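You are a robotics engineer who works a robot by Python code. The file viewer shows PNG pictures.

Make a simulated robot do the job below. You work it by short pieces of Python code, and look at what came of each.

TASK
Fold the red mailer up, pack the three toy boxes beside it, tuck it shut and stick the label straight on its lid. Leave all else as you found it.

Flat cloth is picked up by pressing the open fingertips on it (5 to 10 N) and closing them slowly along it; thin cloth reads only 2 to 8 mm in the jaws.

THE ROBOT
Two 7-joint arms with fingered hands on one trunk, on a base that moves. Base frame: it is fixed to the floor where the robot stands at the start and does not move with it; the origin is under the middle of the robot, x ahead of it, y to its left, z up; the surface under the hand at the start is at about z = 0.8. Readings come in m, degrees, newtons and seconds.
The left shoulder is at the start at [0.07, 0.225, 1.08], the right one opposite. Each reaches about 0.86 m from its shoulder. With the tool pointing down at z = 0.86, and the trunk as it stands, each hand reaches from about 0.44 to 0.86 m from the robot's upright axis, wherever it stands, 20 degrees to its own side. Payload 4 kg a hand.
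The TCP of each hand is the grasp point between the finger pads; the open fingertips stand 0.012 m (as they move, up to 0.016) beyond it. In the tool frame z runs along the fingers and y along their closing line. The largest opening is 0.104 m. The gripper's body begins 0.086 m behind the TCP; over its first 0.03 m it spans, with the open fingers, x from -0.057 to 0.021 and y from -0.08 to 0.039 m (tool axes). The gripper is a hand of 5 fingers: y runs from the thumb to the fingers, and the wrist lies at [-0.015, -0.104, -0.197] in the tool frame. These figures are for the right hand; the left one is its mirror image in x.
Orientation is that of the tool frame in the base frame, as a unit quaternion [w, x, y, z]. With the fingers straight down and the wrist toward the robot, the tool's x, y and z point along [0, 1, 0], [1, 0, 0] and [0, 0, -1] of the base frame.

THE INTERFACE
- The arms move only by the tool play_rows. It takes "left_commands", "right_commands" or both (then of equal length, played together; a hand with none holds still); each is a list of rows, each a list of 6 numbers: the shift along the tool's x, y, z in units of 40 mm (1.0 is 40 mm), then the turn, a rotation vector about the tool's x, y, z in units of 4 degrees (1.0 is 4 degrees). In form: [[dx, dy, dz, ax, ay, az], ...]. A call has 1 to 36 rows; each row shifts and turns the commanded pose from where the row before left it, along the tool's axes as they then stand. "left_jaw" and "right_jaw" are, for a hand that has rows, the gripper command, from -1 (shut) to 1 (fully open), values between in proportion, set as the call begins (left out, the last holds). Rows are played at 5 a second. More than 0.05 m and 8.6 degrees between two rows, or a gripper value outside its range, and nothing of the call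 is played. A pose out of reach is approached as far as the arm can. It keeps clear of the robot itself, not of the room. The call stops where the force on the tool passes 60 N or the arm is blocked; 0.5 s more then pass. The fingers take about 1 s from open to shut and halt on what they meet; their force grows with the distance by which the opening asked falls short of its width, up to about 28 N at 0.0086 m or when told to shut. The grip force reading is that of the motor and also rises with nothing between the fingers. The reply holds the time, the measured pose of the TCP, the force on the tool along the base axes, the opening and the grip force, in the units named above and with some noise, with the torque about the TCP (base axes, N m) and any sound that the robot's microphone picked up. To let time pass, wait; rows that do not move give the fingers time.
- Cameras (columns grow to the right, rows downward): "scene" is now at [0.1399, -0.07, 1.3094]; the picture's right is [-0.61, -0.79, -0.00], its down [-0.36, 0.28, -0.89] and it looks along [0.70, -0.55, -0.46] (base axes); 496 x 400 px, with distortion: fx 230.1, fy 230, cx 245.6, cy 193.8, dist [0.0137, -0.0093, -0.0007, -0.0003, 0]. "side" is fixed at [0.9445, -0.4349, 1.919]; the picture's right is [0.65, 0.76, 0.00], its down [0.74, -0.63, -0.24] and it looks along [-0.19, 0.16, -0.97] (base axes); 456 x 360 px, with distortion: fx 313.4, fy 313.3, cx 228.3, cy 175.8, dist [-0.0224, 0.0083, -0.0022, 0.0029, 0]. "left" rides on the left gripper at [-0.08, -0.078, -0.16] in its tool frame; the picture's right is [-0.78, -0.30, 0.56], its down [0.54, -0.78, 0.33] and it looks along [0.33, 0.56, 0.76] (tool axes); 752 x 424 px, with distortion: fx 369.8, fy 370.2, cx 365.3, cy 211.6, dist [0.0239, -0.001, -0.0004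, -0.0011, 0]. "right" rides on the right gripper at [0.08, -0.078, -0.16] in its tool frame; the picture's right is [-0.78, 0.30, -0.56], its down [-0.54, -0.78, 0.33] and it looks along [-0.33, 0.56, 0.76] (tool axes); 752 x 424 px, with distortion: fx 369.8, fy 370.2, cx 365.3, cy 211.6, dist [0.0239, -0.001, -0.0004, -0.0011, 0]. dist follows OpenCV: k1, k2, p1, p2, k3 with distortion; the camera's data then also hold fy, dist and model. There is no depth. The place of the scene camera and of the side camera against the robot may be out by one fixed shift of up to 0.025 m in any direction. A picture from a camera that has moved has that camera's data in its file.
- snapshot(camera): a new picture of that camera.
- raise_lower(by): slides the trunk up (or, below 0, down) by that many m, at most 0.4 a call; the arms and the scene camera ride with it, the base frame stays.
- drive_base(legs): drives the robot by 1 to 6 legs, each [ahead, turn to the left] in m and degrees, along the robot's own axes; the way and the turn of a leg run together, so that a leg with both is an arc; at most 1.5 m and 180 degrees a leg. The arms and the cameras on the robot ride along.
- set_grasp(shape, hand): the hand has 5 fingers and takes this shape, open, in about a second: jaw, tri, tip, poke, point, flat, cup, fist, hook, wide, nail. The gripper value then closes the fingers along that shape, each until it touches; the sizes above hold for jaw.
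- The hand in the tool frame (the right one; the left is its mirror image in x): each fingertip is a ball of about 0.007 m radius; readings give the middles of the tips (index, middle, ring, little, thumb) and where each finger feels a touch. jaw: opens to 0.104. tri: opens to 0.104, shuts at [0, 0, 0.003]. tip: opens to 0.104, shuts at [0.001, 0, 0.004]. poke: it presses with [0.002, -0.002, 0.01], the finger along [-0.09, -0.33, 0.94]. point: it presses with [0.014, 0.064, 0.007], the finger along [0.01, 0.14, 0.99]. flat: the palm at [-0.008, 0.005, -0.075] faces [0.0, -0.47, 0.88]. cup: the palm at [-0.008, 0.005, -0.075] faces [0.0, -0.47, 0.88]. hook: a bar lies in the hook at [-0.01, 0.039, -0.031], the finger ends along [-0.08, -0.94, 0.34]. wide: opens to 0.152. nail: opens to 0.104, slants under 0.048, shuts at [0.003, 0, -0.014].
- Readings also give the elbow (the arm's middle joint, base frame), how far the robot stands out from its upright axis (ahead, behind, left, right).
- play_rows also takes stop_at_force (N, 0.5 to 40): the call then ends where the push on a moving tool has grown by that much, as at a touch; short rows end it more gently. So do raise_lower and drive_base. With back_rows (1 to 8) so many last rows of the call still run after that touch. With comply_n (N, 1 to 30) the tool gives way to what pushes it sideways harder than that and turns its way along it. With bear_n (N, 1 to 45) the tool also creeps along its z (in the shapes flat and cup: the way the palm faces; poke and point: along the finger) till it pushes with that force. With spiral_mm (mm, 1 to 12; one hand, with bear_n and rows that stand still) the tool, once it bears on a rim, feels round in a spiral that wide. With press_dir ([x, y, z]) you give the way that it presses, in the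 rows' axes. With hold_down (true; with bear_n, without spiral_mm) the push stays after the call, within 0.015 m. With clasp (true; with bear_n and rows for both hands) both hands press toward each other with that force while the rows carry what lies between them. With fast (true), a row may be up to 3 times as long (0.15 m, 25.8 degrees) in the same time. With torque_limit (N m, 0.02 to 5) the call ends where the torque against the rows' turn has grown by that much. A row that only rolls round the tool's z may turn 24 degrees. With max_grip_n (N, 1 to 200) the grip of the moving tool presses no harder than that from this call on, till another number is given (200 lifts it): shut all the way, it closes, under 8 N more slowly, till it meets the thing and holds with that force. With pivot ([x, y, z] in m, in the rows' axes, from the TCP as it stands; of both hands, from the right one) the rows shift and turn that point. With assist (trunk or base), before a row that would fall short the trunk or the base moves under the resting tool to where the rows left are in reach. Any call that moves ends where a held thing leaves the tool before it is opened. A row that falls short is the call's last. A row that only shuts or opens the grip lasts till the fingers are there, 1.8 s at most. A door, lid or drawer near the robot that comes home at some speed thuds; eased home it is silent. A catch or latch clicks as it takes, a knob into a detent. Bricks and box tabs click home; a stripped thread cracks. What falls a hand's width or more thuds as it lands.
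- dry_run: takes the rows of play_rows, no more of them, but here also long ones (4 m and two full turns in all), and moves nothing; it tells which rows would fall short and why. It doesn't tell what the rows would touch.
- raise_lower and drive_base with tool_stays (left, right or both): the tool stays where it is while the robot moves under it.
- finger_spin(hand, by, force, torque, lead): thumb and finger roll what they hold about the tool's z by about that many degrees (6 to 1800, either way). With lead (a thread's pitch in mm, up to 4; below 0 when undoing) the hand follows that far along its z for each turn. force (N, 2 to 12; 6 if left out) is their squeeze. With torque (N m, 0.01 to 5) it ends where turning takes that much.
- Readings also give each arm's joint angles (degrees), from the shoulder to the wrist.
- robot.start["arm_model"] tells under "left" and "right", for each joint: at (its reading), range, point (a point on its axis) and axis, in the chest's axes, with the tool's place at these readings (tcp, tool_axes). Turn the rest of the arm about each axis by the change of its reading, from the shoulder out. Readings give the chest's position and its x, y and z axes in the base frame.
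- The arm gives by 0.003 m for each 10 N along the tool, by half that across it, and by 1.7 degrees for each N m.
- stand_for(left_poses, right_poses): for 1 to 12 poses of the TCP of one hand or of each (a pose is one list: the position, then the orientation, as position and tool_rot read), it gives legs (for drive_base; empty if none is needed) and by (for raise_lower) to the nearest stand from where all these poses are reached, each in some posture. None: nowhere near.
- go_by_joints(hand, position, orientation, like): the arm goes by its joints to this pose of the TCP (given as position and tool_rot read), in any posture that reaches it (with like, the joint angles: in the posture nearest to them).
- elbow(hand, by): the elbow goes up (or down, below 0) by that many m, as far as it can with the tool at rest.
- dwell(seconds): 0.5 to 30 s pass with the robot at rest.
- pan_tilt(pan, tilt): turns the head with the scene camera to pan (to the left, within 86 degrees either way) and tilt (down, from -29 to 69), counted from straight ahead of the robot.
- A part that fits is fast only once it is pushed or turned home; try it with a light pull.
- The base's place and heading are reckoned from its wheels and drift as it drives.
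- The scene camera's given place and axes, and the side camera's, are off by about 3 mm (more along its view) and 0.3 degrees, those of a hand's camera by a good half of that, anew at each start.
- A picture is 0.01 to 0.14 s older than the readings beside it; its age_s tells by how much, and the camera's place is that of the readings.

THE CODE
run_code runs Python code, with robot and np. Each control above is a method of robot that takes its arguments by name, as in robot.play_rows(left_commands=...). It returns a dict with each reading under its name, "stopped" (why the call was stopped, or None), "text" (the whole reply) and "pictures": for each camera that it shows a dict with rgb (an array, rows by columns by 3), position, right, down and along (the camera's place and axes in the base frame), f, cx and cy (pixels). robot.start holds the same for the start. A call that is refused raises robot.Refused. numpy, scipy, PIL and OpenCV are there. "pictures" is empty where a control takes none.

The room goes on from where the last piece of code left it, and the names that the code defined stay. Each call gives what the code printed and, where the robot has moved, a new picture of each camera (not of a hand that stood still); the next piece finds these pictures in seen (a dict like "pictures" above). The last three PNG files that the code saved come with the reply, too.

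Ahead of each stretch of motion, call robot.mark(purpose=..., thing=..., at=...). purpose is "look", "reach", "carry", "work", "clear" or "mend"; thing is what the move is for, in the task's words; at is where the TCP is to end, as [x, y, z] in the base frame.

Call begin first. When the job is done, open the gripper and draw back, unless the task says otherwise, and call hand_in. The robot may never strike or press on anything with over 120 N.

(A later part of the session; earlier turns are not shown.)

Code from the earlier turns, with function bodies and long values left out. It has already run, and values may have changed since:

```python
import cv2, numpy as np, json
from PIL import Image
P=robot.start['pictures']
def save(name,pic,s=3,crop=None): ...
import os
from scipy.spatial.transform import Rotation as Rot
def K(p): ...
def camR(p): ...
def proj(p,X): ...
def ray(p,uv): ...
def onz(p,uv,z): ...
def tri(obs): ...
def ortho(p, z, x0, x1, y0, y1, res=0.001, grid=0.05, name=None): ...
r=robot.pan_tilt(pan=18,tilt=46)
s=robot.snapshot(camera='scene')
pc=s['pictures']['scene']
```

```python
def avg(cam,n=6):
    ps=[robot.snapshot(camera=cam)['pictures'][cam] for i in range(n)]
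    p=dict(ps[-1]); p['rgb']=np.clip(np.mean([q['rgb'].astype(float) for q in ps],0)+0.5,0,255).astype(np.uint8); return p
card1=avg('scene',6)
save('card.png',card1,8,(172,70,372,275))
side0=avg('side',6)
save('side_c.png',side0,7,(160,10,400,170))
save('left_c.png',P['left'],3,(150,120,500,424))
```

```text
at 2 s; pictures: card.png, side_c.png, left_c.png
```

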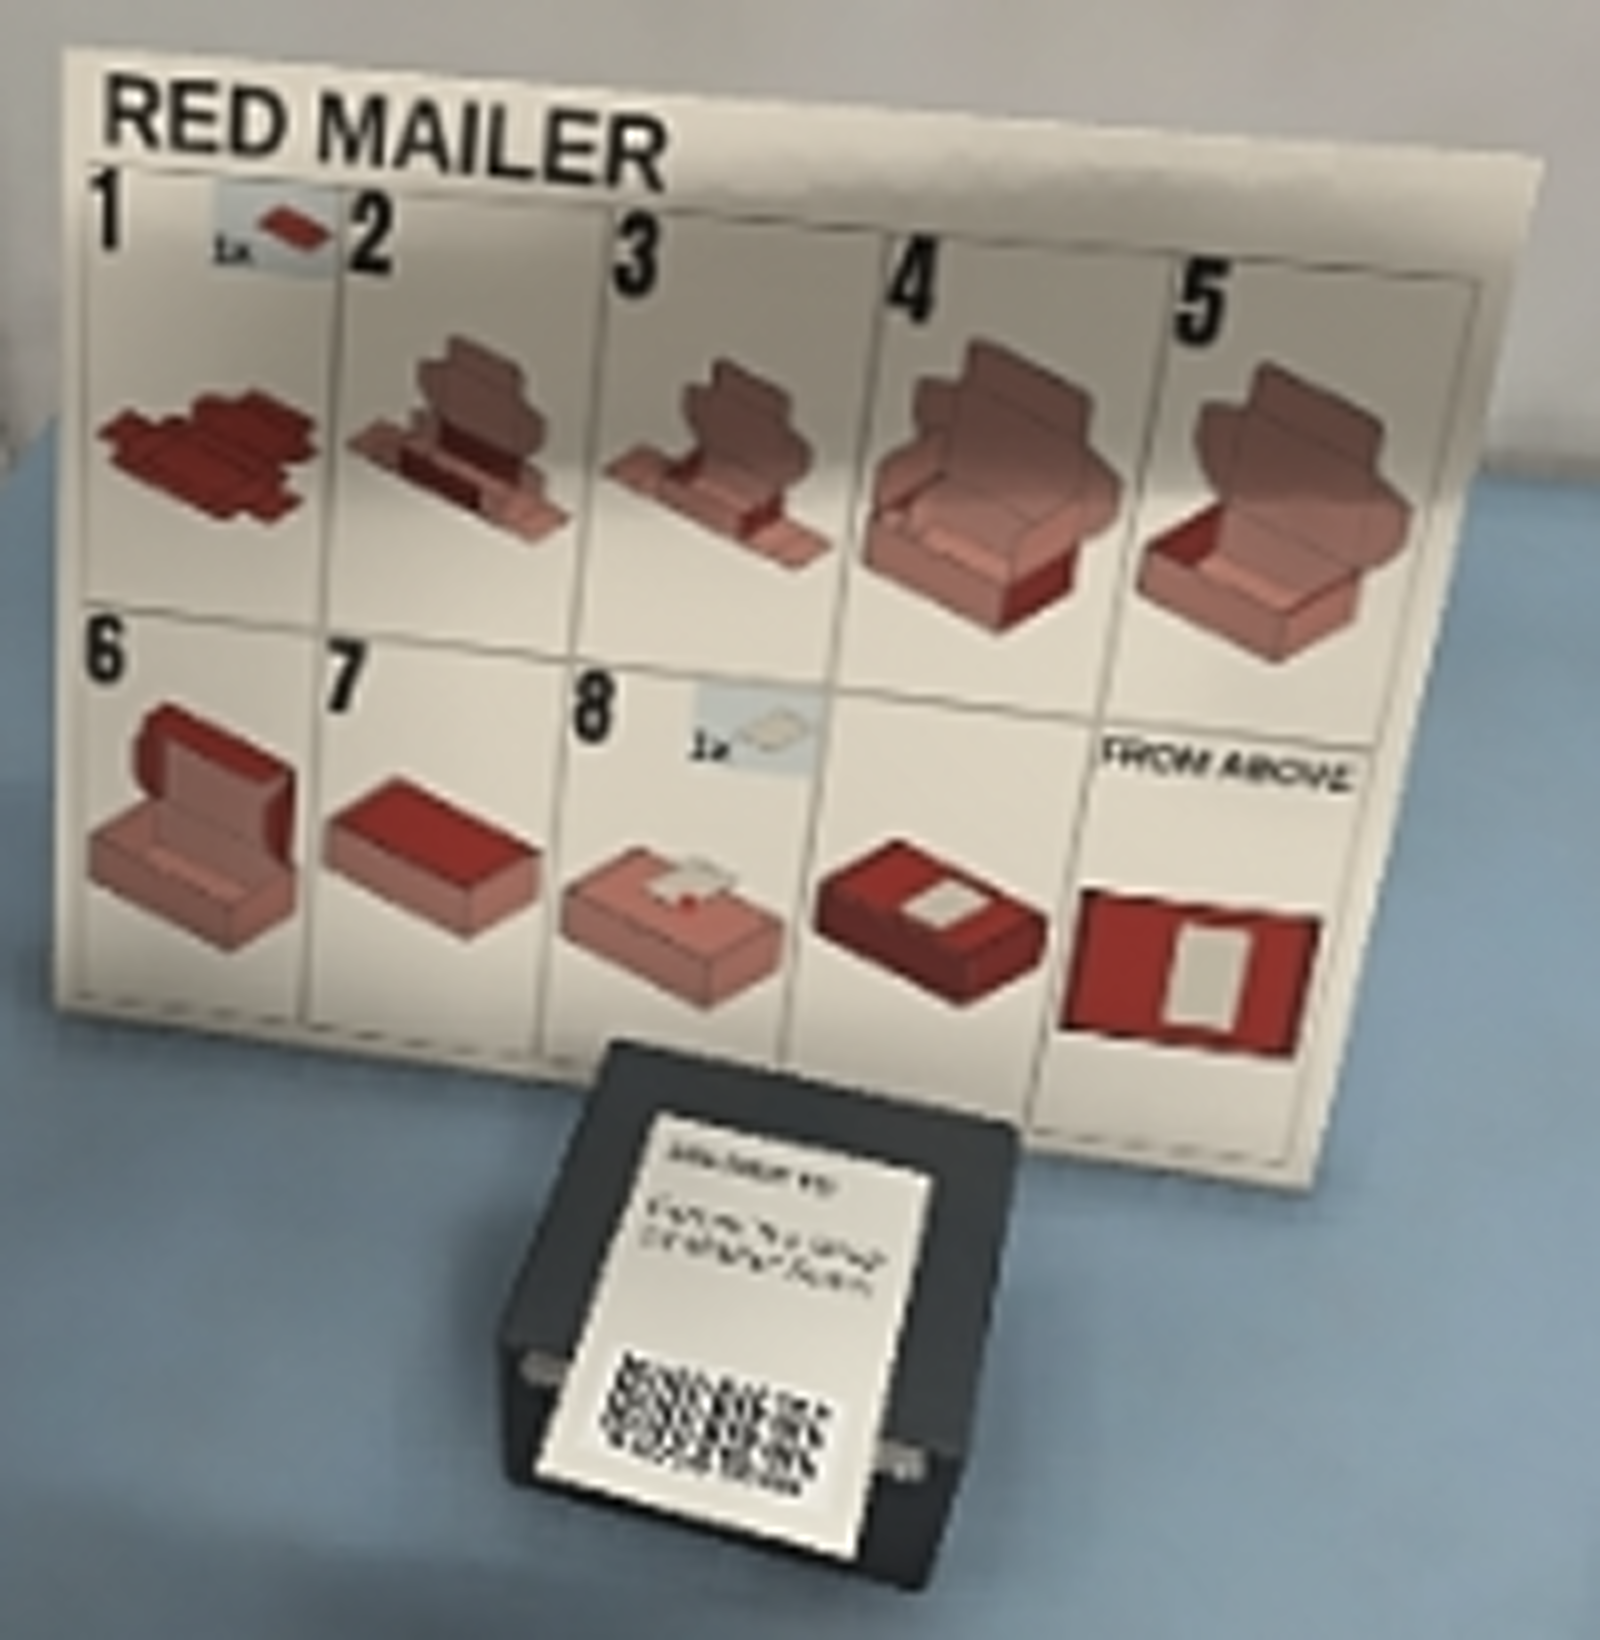

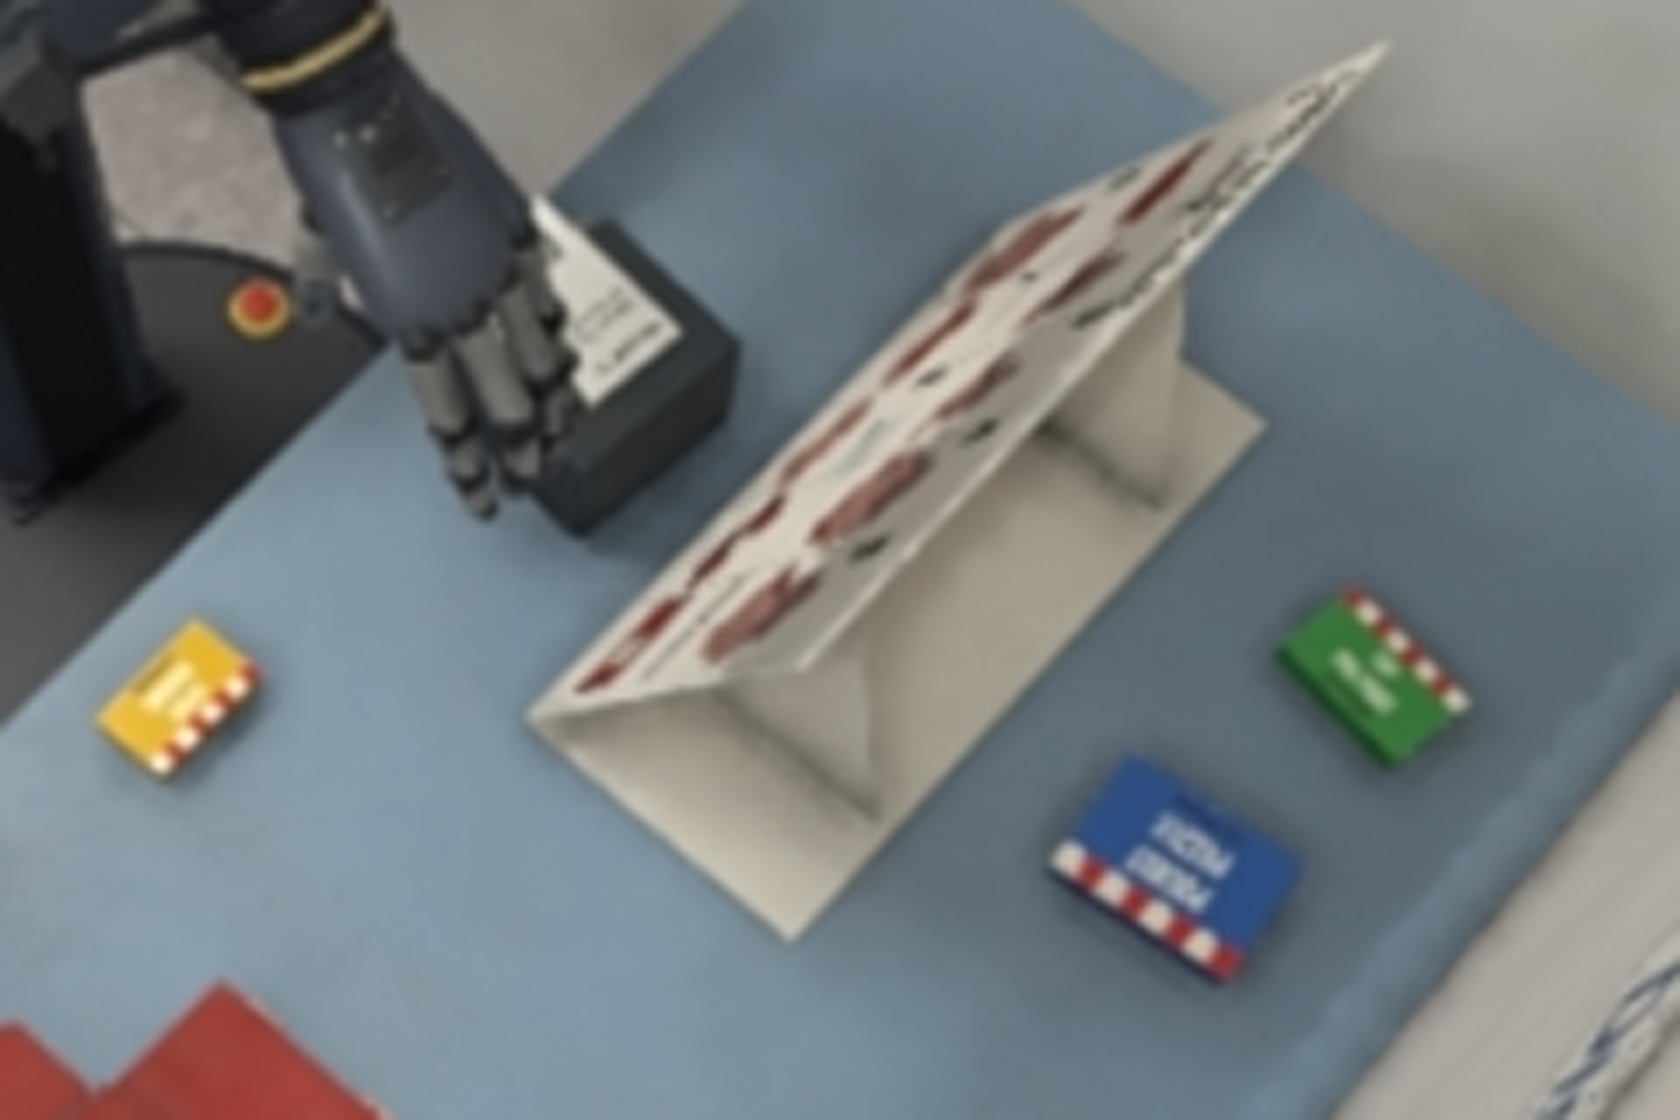

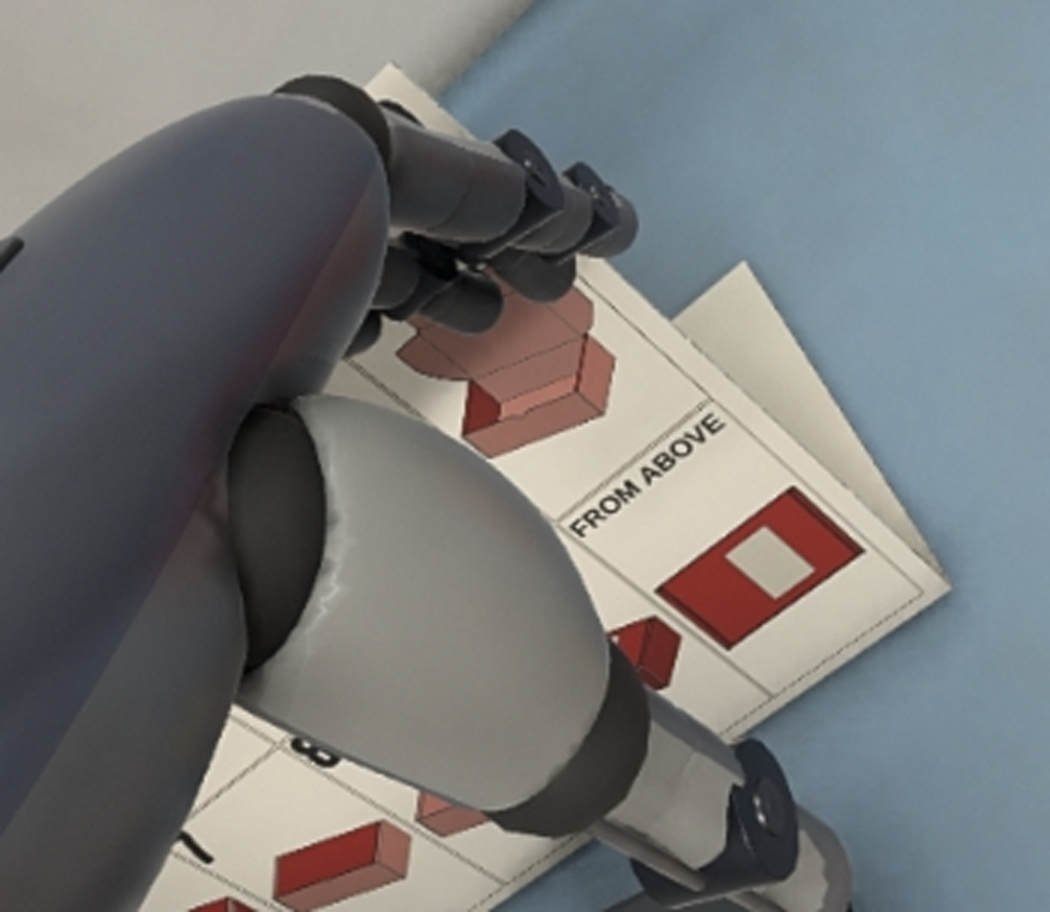

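```python
L0=avg('left',5); R0=avg('right',5)
save('r_c.png',R0,5,(130,0,430,290))
save('l_c.png',L0,6,(500,0,752,230))
```

```text
at 2 s; pictures: r_c.png, l_c.png
```

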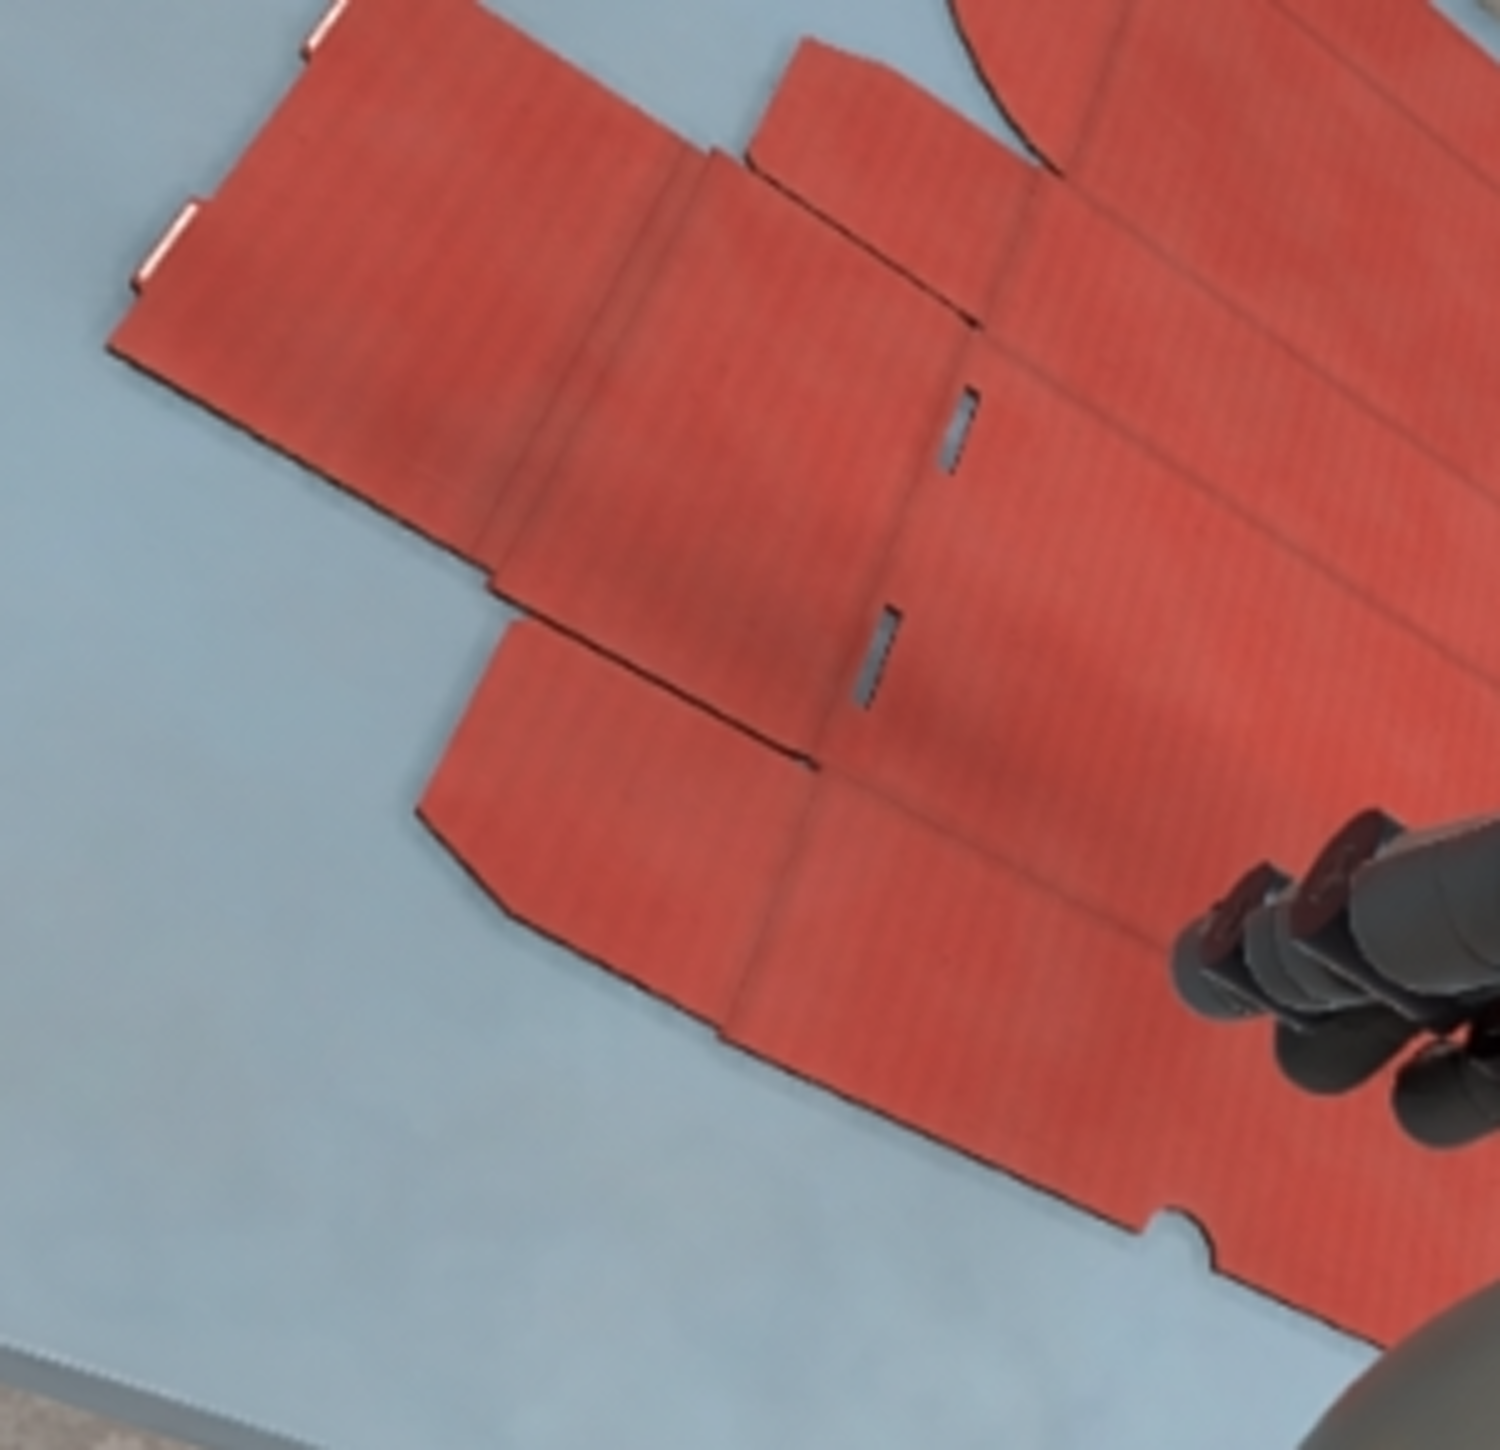

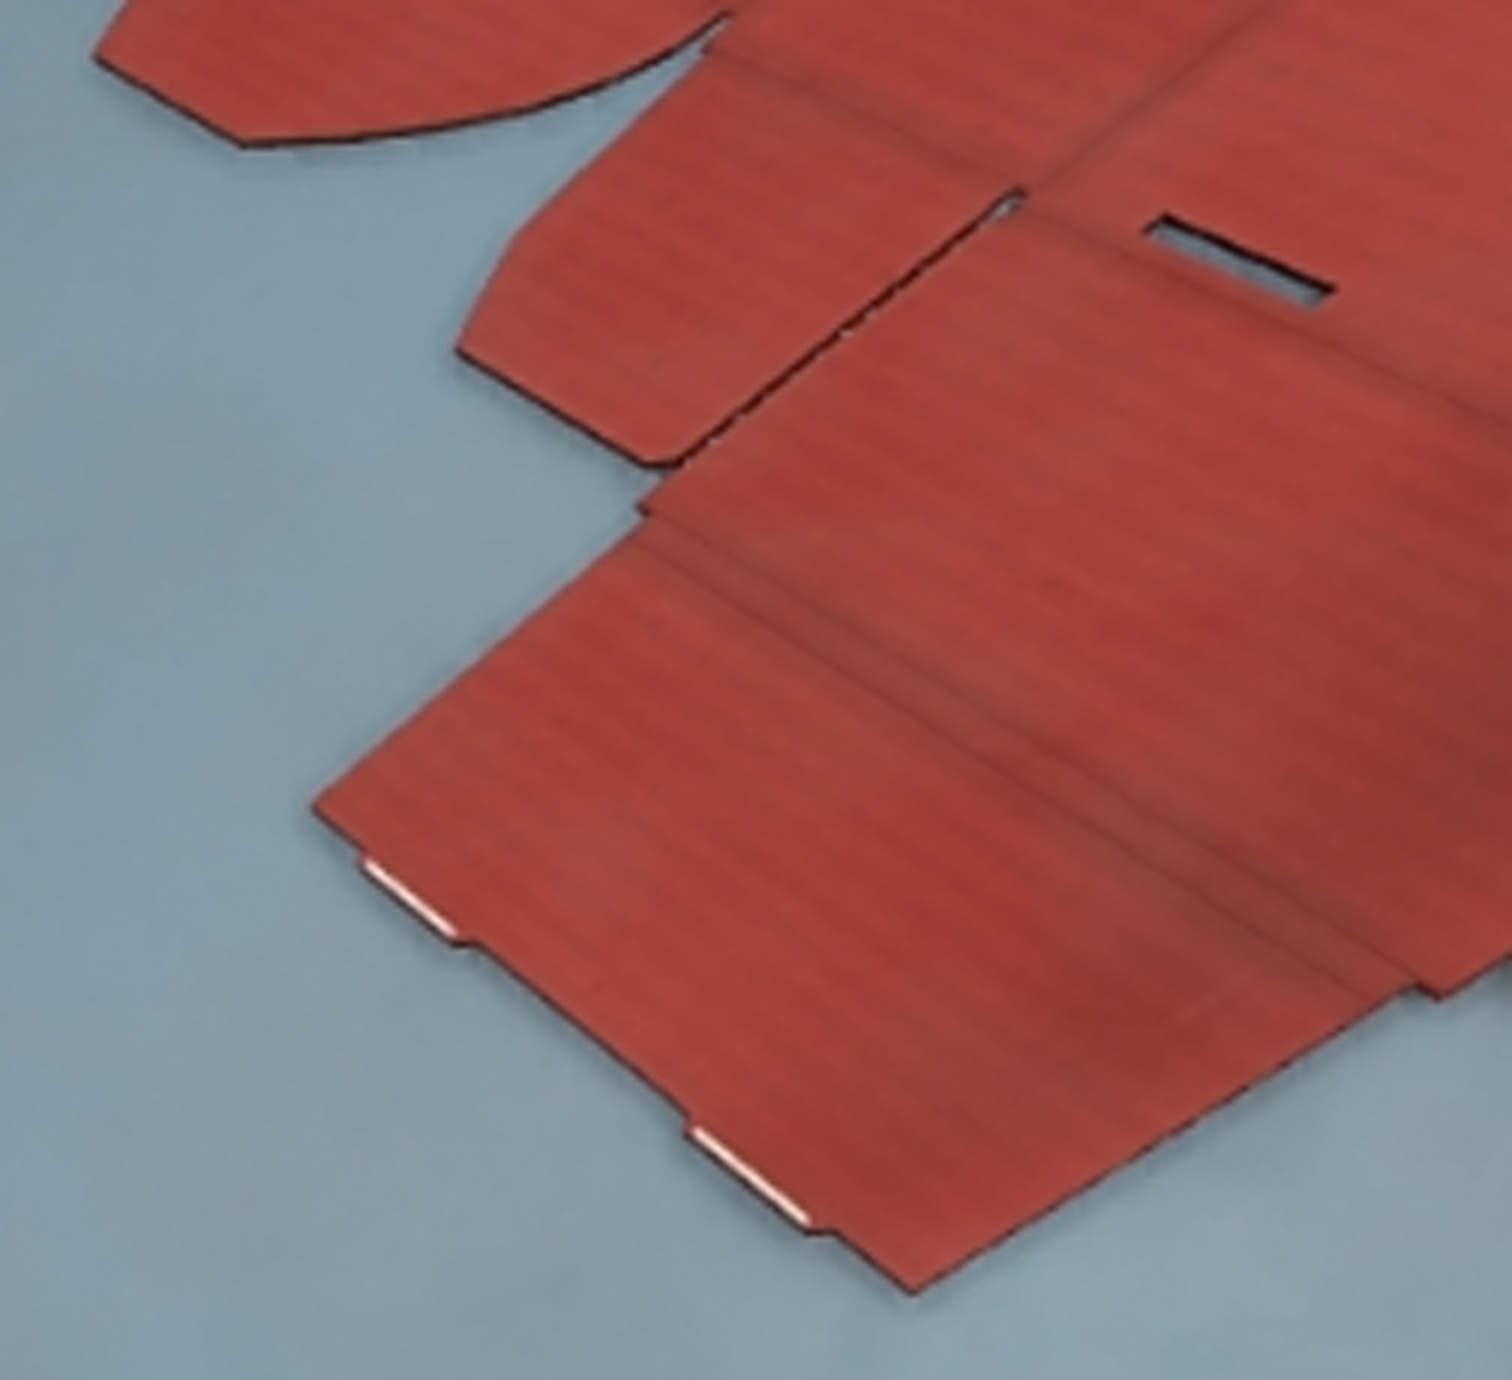

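```python
def cp(X,Y,s,x0,y0): return (x0+(X+0.5)/s-0.5,y0+(Y+0.5)/s-0.5)
pairs={'inner front corner':((108,345),(912,1292)),'tab1':((166,242),(752,1175)),'outer front step':((488,585),(1438,995)),'outer rear step':((713,147),(637,505)),
'rear ear corner':((806,38),(456,347)),'rear ear chamfer':((887,68),(517,236)),'slot rr':((980,392),(1166,213)),'slot fr':((955,474),(1337,287)),'junction':((982,325),(1026,188)),'lid junction':((1062,175),(735,10))}
for k,(a,b) in pairs.items():
    X,e=tri([(R0,cp(*a,5,130,0)),(L0,cp(*b,6,500,0))]); print(k,X.round(4),e)
```

```text
inner front corner [ 0.5582 -0.2795  0.8009] [array([ 0., -0.]), array([-0.,  0.])]
tab1 [ 0.5888 -0.2733  0.8015] [array([ 0.5, -0.1]), array([-0.1,  0.4])]
outer front step [ 0.5623 -0.3618  0.8016] [array([ 0.1, -0. ]), array([-0. ,  0.2])]
outer rear step [ 0.7214 -0.3396  0.8019] [array([ 0.4, -0.1]), array([-0.1,  0.5])]
rear ear corner [ 0.7814 -0.3395  0.8018] [array([ 0.2, -0.1]), array([-0. ,  0.2])]
rear ear chamfer [ 0.7943 -0.3611  0.8036] [array([ 0.8, -0.3]), array([-0.2,  1.1])]
slot rr [ 0.7102 -0.429   0.8041] [array([ 0.2, -0.1]), array([-0.1,  0.3])]
slot fr [ 0.6793 -0.4344  0.803 ] [array([-0.1,  0. ]), array([ 0. , -0.1])]
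junction [ 0.7316 -0.42    0.8047] [array([ 0.2, -0.1]), array([-0.1,  0.3])]
lid junction [ 0.809  -0.4169  0.8048] [array([ 0.6, -0.2]), array([-0.2,  0.9])]
at 2 s; pictures: none, as the robot has not moved
```

```python
def frame(ox,oy,yaw,oz=0.8):
    c,s=np.cos(np.radians(yaw)),np.sin(np.radians(yaw))
    T=np.eye(4);T[:3,:3]=[[c,-s,0],[s,c,0],[0,0,1]];T[:3,3]=[ox,oy,oz];return T
def tf(T,X):
    X=np.asarray(X,float); return X@T[:3,:3].T+T[:3,3]
def itf(T,X):
    X=np.asarray(X,float); return (X-T[:3,3])@T[:3,:3]
def orthoF(p,T,z,x0,x1,y0,y1,res=0.0005,grid=0.02,name=None,alpha=0.25):
    xs=np.arange(x1,x0,-res); ys=np.arange(y1,y0,-res)
    Y,X=np.meshgrid(ys,xs)
    uv=proj(p,tf(T,np.stack([X.ravel(),Y.ravel(),np.full(X.size,z)],1))).astype(np.float32)
    im=cv2.remap(np.ascontiguousarray(p['rgb']),uv[:,0].reshape(X.shape),uv[:,1].reshape(X.shape),cv2.INTER_CUBIC)
    if grid:
        ov=im.copy()
        for x in np.arange(np.ceil(x0/grid)*grid,x1,grid):
            r=int(round((x1-x)/res)); cv2.line(ov,(0,r),(im.shape[1],r),(255,255,0),1)
            for I in (im,ov): cv2.putText(I,'%d'%round(x*1000),(2,r-2),0,0.4,(255,255,255),1)
        for y in np.arange(np.ceil(y0/grid)*grid,y1,grid):
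            c=int(round((y1-y)/res)); cv2.line(ov,(c,0),(c,im.shape[0]),(255,255,0),1)
            for I in (im,ov): cv2.putText(I,'%d'%round(y*1000),(c+2,12),0,0.4,(255,255,255),1)
        im=cv2.addWeighted(im,1-alpha,ov,alpha,0)
    if name: Image.fromarray(im).save(name)
    return im
B=frame(0.668,-0.5545,7.7)
orthoF(R0,B,0.002,-0.18,0.42,-0.32,0.32,0.0004,0.02,'a.png')
orthoF(side0,B,0.002,-0.32,0.46,-0.38,0.38,0.0005,0.02,'b.png');
```

```text
at 2 s; pictures: a.png, b.png
```

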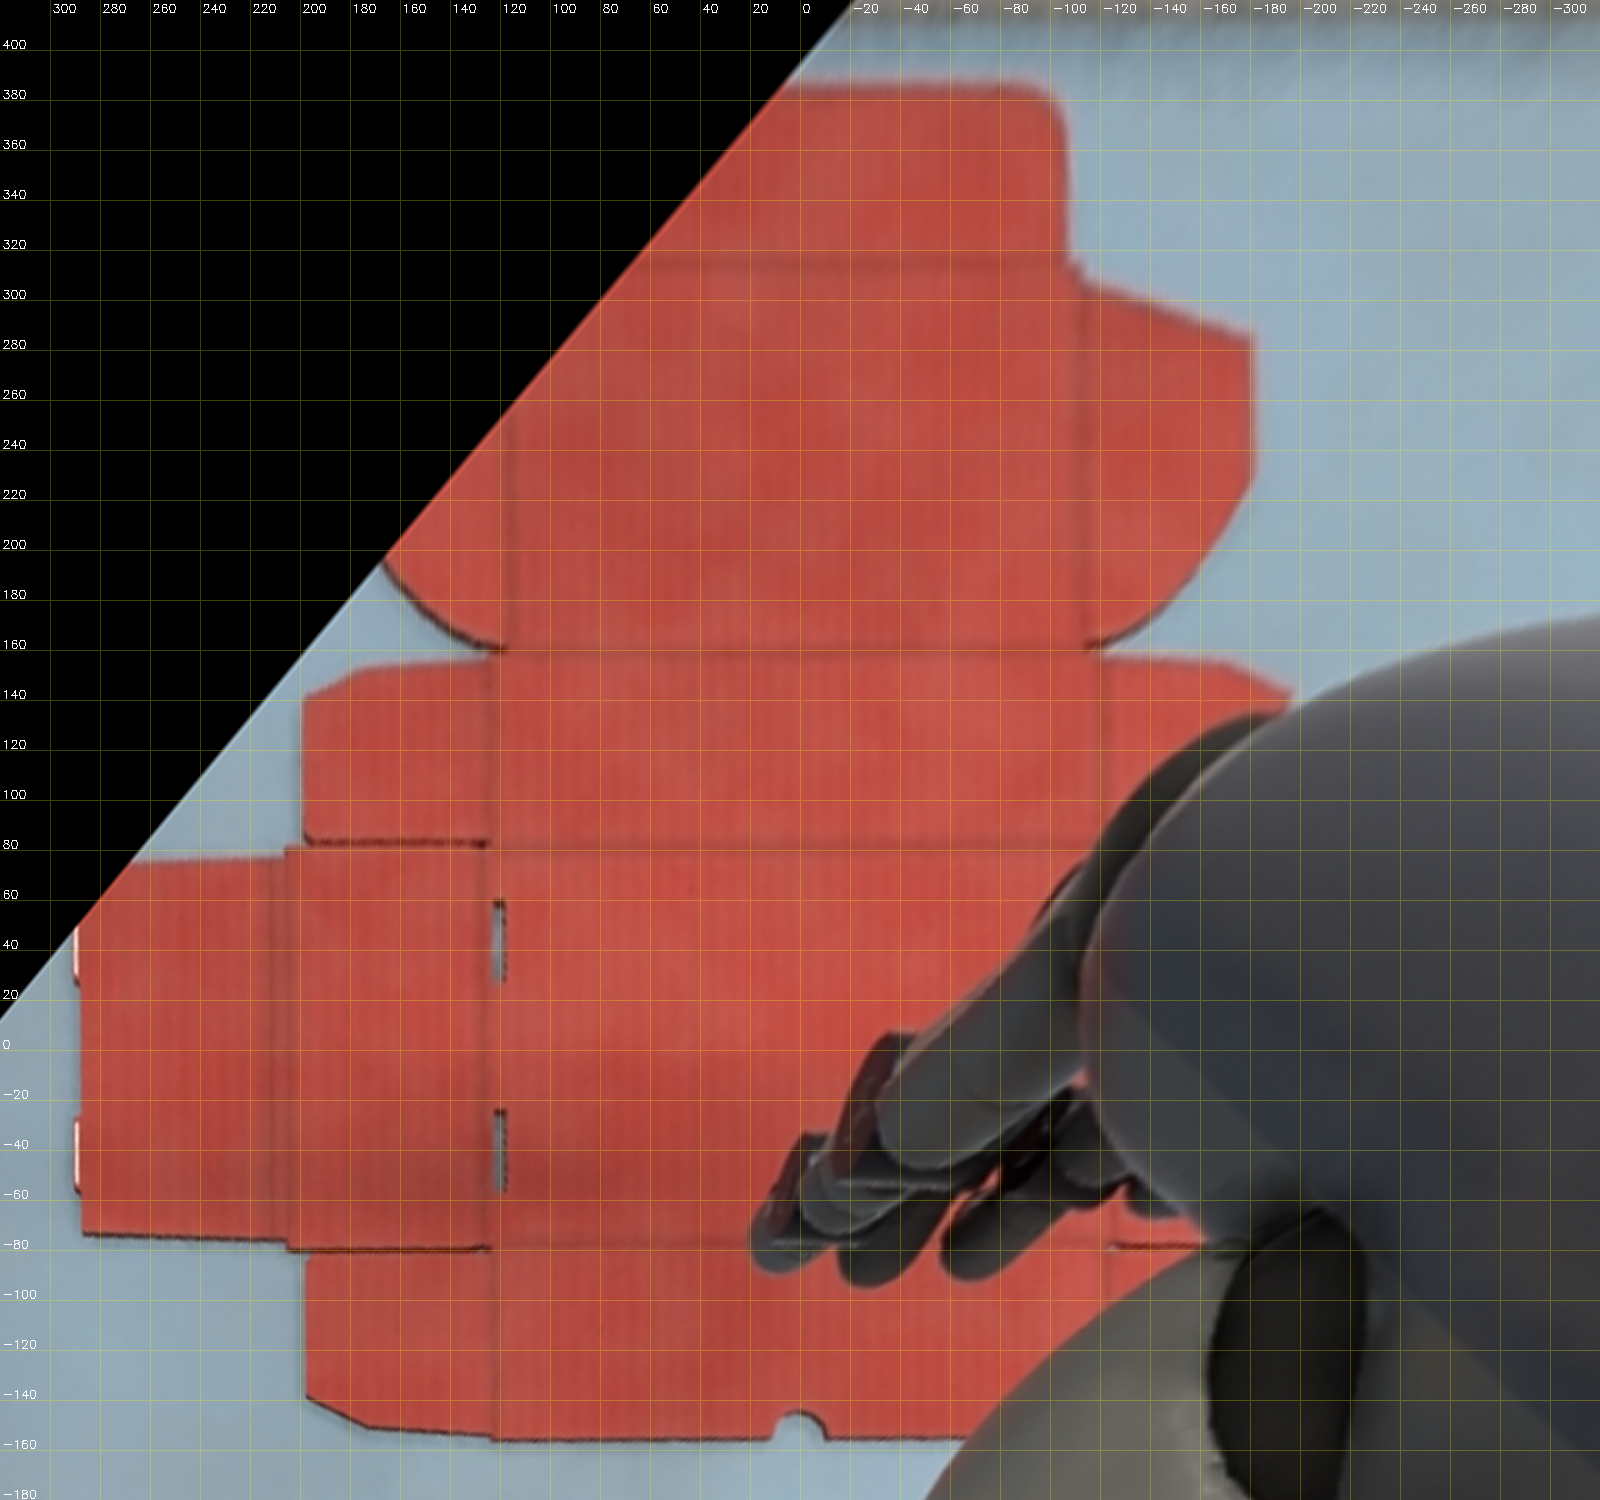

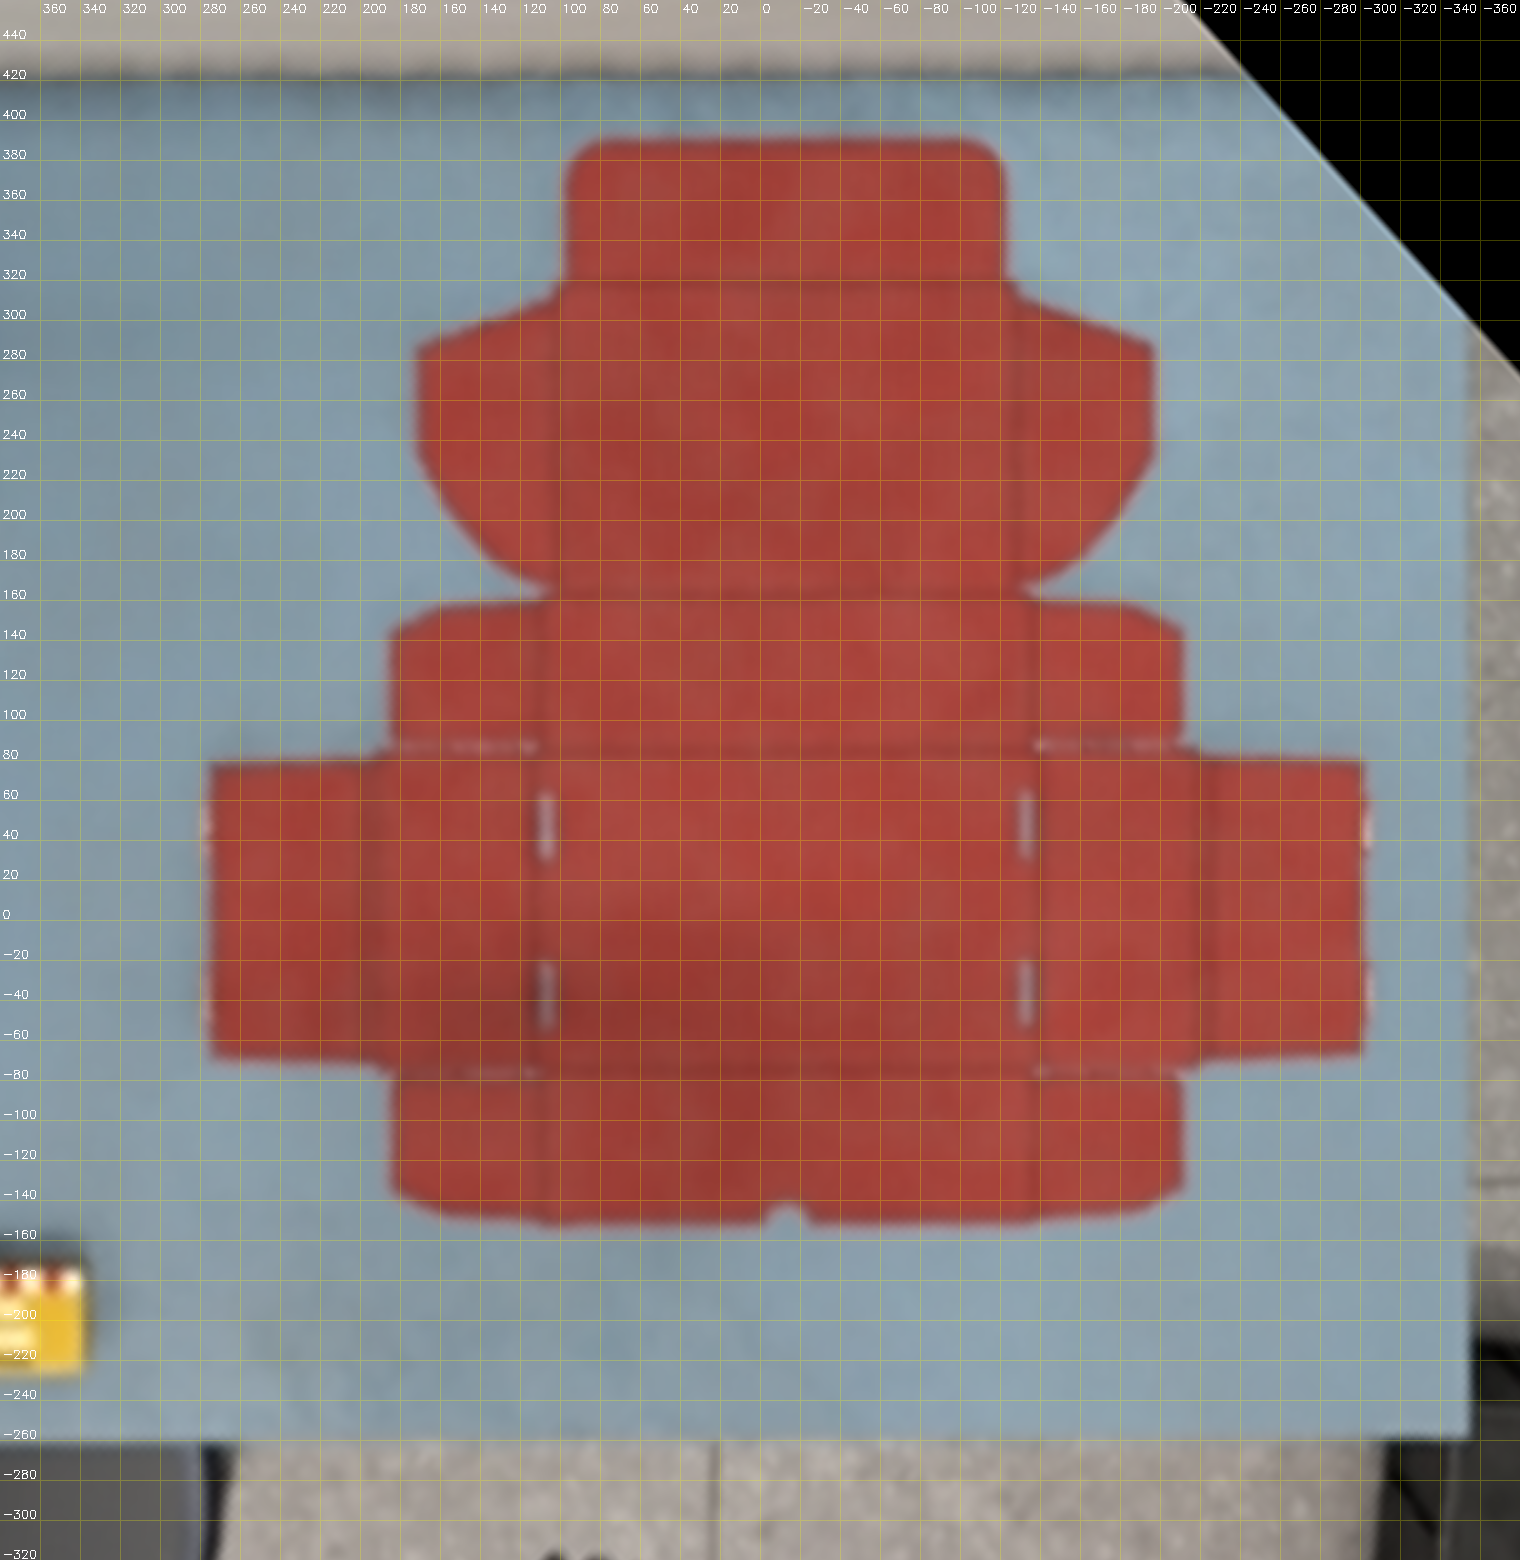

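```python
S0=P['scene']
for k,(X,Y,z) in {'bin near corner':(1217,1010,0),'bin rim':(1293,878,0.12),'bin rim2':(1488,990,0.12),'table2 leg':(1218,818,0),'stool':(1352,748,0),'bin2':(1078,738,0),'table2 corner':(1380,535,0.8),'table2 corner b':(948,465,0.8)}.items():
    print(k,onz(S0,cp(X,Y,3,0,0),z).round(3))
ortho(side0,0.0,-1.0,1.0,-1.6,0.8,0.002,0.2,'a.png')
AM=robot.start['arm_model']
def fk(hand,q,full=False):
    m=AM[hand]; R=np.eye(3); t=np.zeros(3); pts=[];axs=[]
    for i in range(7):
        a=np.array(m['axis'][i]);a=a/np.linalg.norm(a);p=np.array(m['point'][i])
        pts.append(R@p+t);axs.append(R@a)
        Ri=Rot.from_rotvec(a*np.radians(q[i]-m['at'][i])).as_matrix()
        t=t+R@(p-Ri@p); R=R@Ri
    tcp=R@np.array(m['tcp'])+t; Rt=R@np.array(m['tool_axes']).T
    return (tcp,Rt,np.array(pts),np.array(axs)) if full else (tcp,Rt)
def ik(hand,p,Rt,q0,iters=60,w=0.02):
    q=np.array(q0,float); rg=np.array(AM[hand]['range']); mid=rg.mean(1); half=(rg[:,1]-rg[:,0])/2
    for it in range(iters):
        t,R,pts,axs=fk(hand,q,True)
        e=np.r_[p-t,0.2*Rot.from_matrix(Rt@R.T).as_rotvec()]
        J=np.vstack([np.cross(axs,t-pts).T,0.2*axs.T])
        Jp=J.T@np.linalg.inv(J@J.T+1e-4*np.eye(6))
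        g=-((q-mid)/half)**5*w*5
        dq=Jp@e+(np.eye(7)-Jp@J)@g*(it<iters-8)
        n=np.abs(dq).max()
        if n>0.25: dq*=0.25/n
        q=np.clip(q+np.degrees(dq),rg[:,0]+2,rg[:,1]-2)
    t,R=fk(hand,q)
    return q,np.linalg.norm(p-t),np.degrees(Rot.from_matrix(Rt@R.T).magnitude())
R_DOWN=np.array([[0,1,0],[1,0,0],[0,0,-1.]]).T
def ori(yaw=0,pitch=0,roll=0):
    # yaw: heading of tool y; pitch>0: tool z swings ahead (toward heading); roll>0: tool z swings to the left
    return Rot.from_euler('z',yaw,degrees=True).as_matrix()@Rot.from_euler('x',roll,degrees=True).as_matrix()@Rot.from_euler('y',-pitch,degrees=True).as_matrix()@R_DOWN
print(ori(0,30)[:,2],ori(0,0,30)[:,2])
qL=AM['left']['at'];qR=AM['right']['at']
for tr in (0,0.1,0.2):
  for nm,h,p,o in [('front','right',(0.40,-0.06,0.8),ori(0,8)),('hold','left',(0.57,0.07,0.81),ori(-60)),('side','left',(0.55,0.27,0.8),ori(-90,8)),('sideR','right',(0.55,-0.27,0.8),ori(90,8)),('side top','left',(0.55,0.1,0.96),ori(-90)),('lid','right',(0.875,-0.1,0.8),ori(90,8)),('lid2','left',(0.80,0.17,0.8),ori(-90,8))]:
    q,e1,e2=ik(h,np.array(p)-[0,0,1.08+tr],o,AM[h]['at'])
    print(tr,nm,h,q.round(0),round(e1,3),round(e2,1),(fk(h,q,True)[2][3]+[0,0,1.08+tr]).round(2))
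```

```text
bin near corner [ 0.208 -1.261  0.   ]
bin rim [ 0.217 -1.569  0.12 ]
bin rim2 [-0.081 -1.563  0.12 ]
table2 leg [ 0.401 -1.783  0.   ]
stool [ 0.276 -2.364  0.   ]
bin2 [ 0.771 -1.798  0.   ]
table2 corner [ 0.34  -1.724  0.8  ]
table2 corner b [ 1.091 -1.447  0.8  ]
[ 0.5        0.        -0.8660254] [ 0.         0.5       -0.8660254]
0 front right [  36.   26.  -65.  138.    2. -111.   69.] 0.0 0.0 [ 0.26 -0.35  0.84]
0 hold left [  85.   37.  -96.   93.  -91.   45. -170.] 0.011 15.8 [0.34 0.41 1.05]
0 side left [  55.   37.  -35.   62.  -85.   93. -170.] 0.059 87.5 [0.3  0.42 0.94]
0 sideR right [ 54.  49. -48.  74. 108. -84. -75.] 0.0 0.0 [ 0.26 -0.46  0.96]
0 side top left [  73.   27.  -45.   81.  -87.   95. -170.] 0.034 50.1 [0.36 0.36 1.01]
0 lid right [ 80.  -0. -40.   4.  82. -72. -95.] 0.142 12.1 [ 0.4  -0.21  1.04]
0 lid2 left [  80.    9.  -57.    4.  -67.   83. -170.] 0.139 110.6 [0.4  0.26 1.03]
0.1 front right [ 16.  26. -61. 128. -14. -92.  63.] 0.0 0.0 [ 0.16 -0.35  0.89]
0.1 hold left [  81.   33. -107.   86.  -91.   31. -170.] 0.013 18.7 [0.35 0.39 1.13]
0.1 side left [  54.   32.  -43.   42.  -84.   85. -170.] 0.07 104.5 [0.31 0.39 1.02]
0.1 sideR right [ 47.  44. -49.  65. 106. -78. -86.] 0.0 0.0 [ 0.26 -0.44  1.02]
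0.1 side top left [  66.   30.  -54.   81.  -88.   83. -170.] 0.038 56.4 [0.34 0.38 1.07]
0.1 lid right [  72.   -1.  -40.    4.   83.  -66. -101.] 0.162 12.2 [ 0.39 -0.21  1.09]
0.1 lid2 left [  68.   14.  -58.   18.  -65.   73. -168.] 0.162 111.9 [0.38 0.29 1.07]
0.2 front right [ 13.  27. -67. 112. -20. -76.  73.] 0.0 0.0 [ 0.15 -0.36  0.99]
0.2 hold left [  68.   28. -104.   72.  -90.   25. -170.] 0.02 29.4 [0.35 0.36 1.16]
0.2 side left [  57.   22.  -53.   10.  -69.   78. -170.] 0.078 130.6 [0.34 0.33 1.12]
0.2 sideR right [  44.   35.  -50.   46.  104.  -75. -101.] 0.0 0.0 [ 0.27 -0.4   1.09]
0.2 side top left [  60.   30.  -61.   76.  -88.   73. -170.] 0.044 65.0 [0.33 0.37 1.14]
0.2 lid right [  65.   -2.  -41.    4.   86.  -59. -106.] 0.195 12.4 [ 0.37 -0.2   1.15]
0.2 lid2 left [  60.   13.  -57.   18.  -63.   68. -168.] 0.196 119.8 [0.36 0.29 1.13]
at 2 s; pictures: a.png
```

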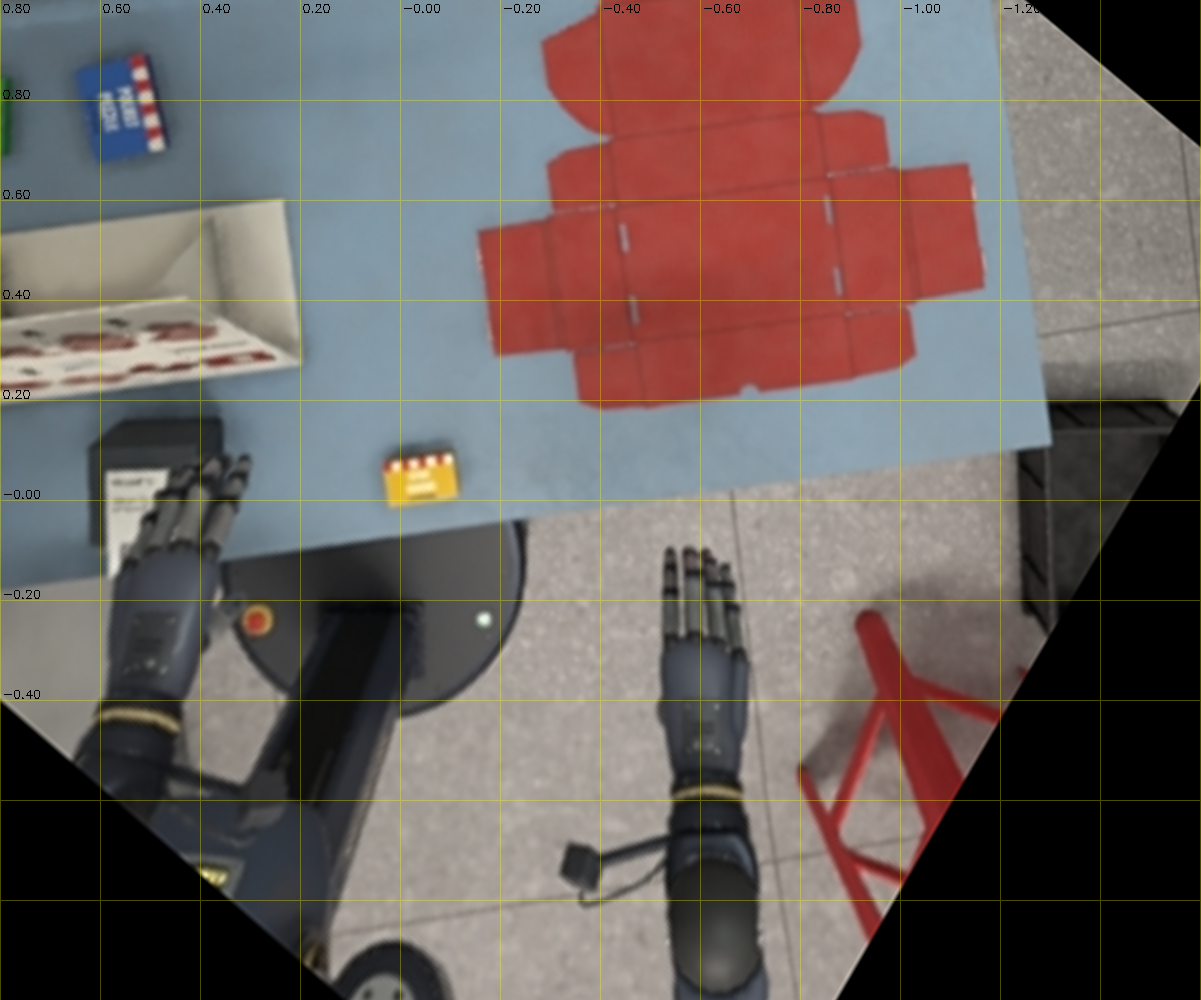

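```python
robot.mark(purpose="look", thing="floor on the way to the red mailer", at=[0.378,-0.481,1.0])
r=robot.pan_tilt(pan=-86,tilt=45)
sr=avg('scene',2); save('scene.png',sr,3)
print({k:v for k,v in sr.items() if k!='rgb'})
save('side_c.png',side0,6,(0,60,120,300))
```

```text
{'position': array([ 0.0571, -0.0989,  1.2761]), 'right': array([-9.976e-01, -6.980e-02,  1.000e-04]), 'down': array([-0.0495,  0.7067, -0.7058]), 'along': array([ 0.0492, -0.7041, -0.7084]), 'f': 230.1, 'cx': 245.6, 'cy': 193.8, 'fy': 230.0, 'dist': array([ 0.0137, -0.0093, -0.0007, -0.0003,  0.    ]), 'model': 'radial', 'age_s': 0.027}
at 4 s; pictures: scene, side, scene.png, side_c.png
```

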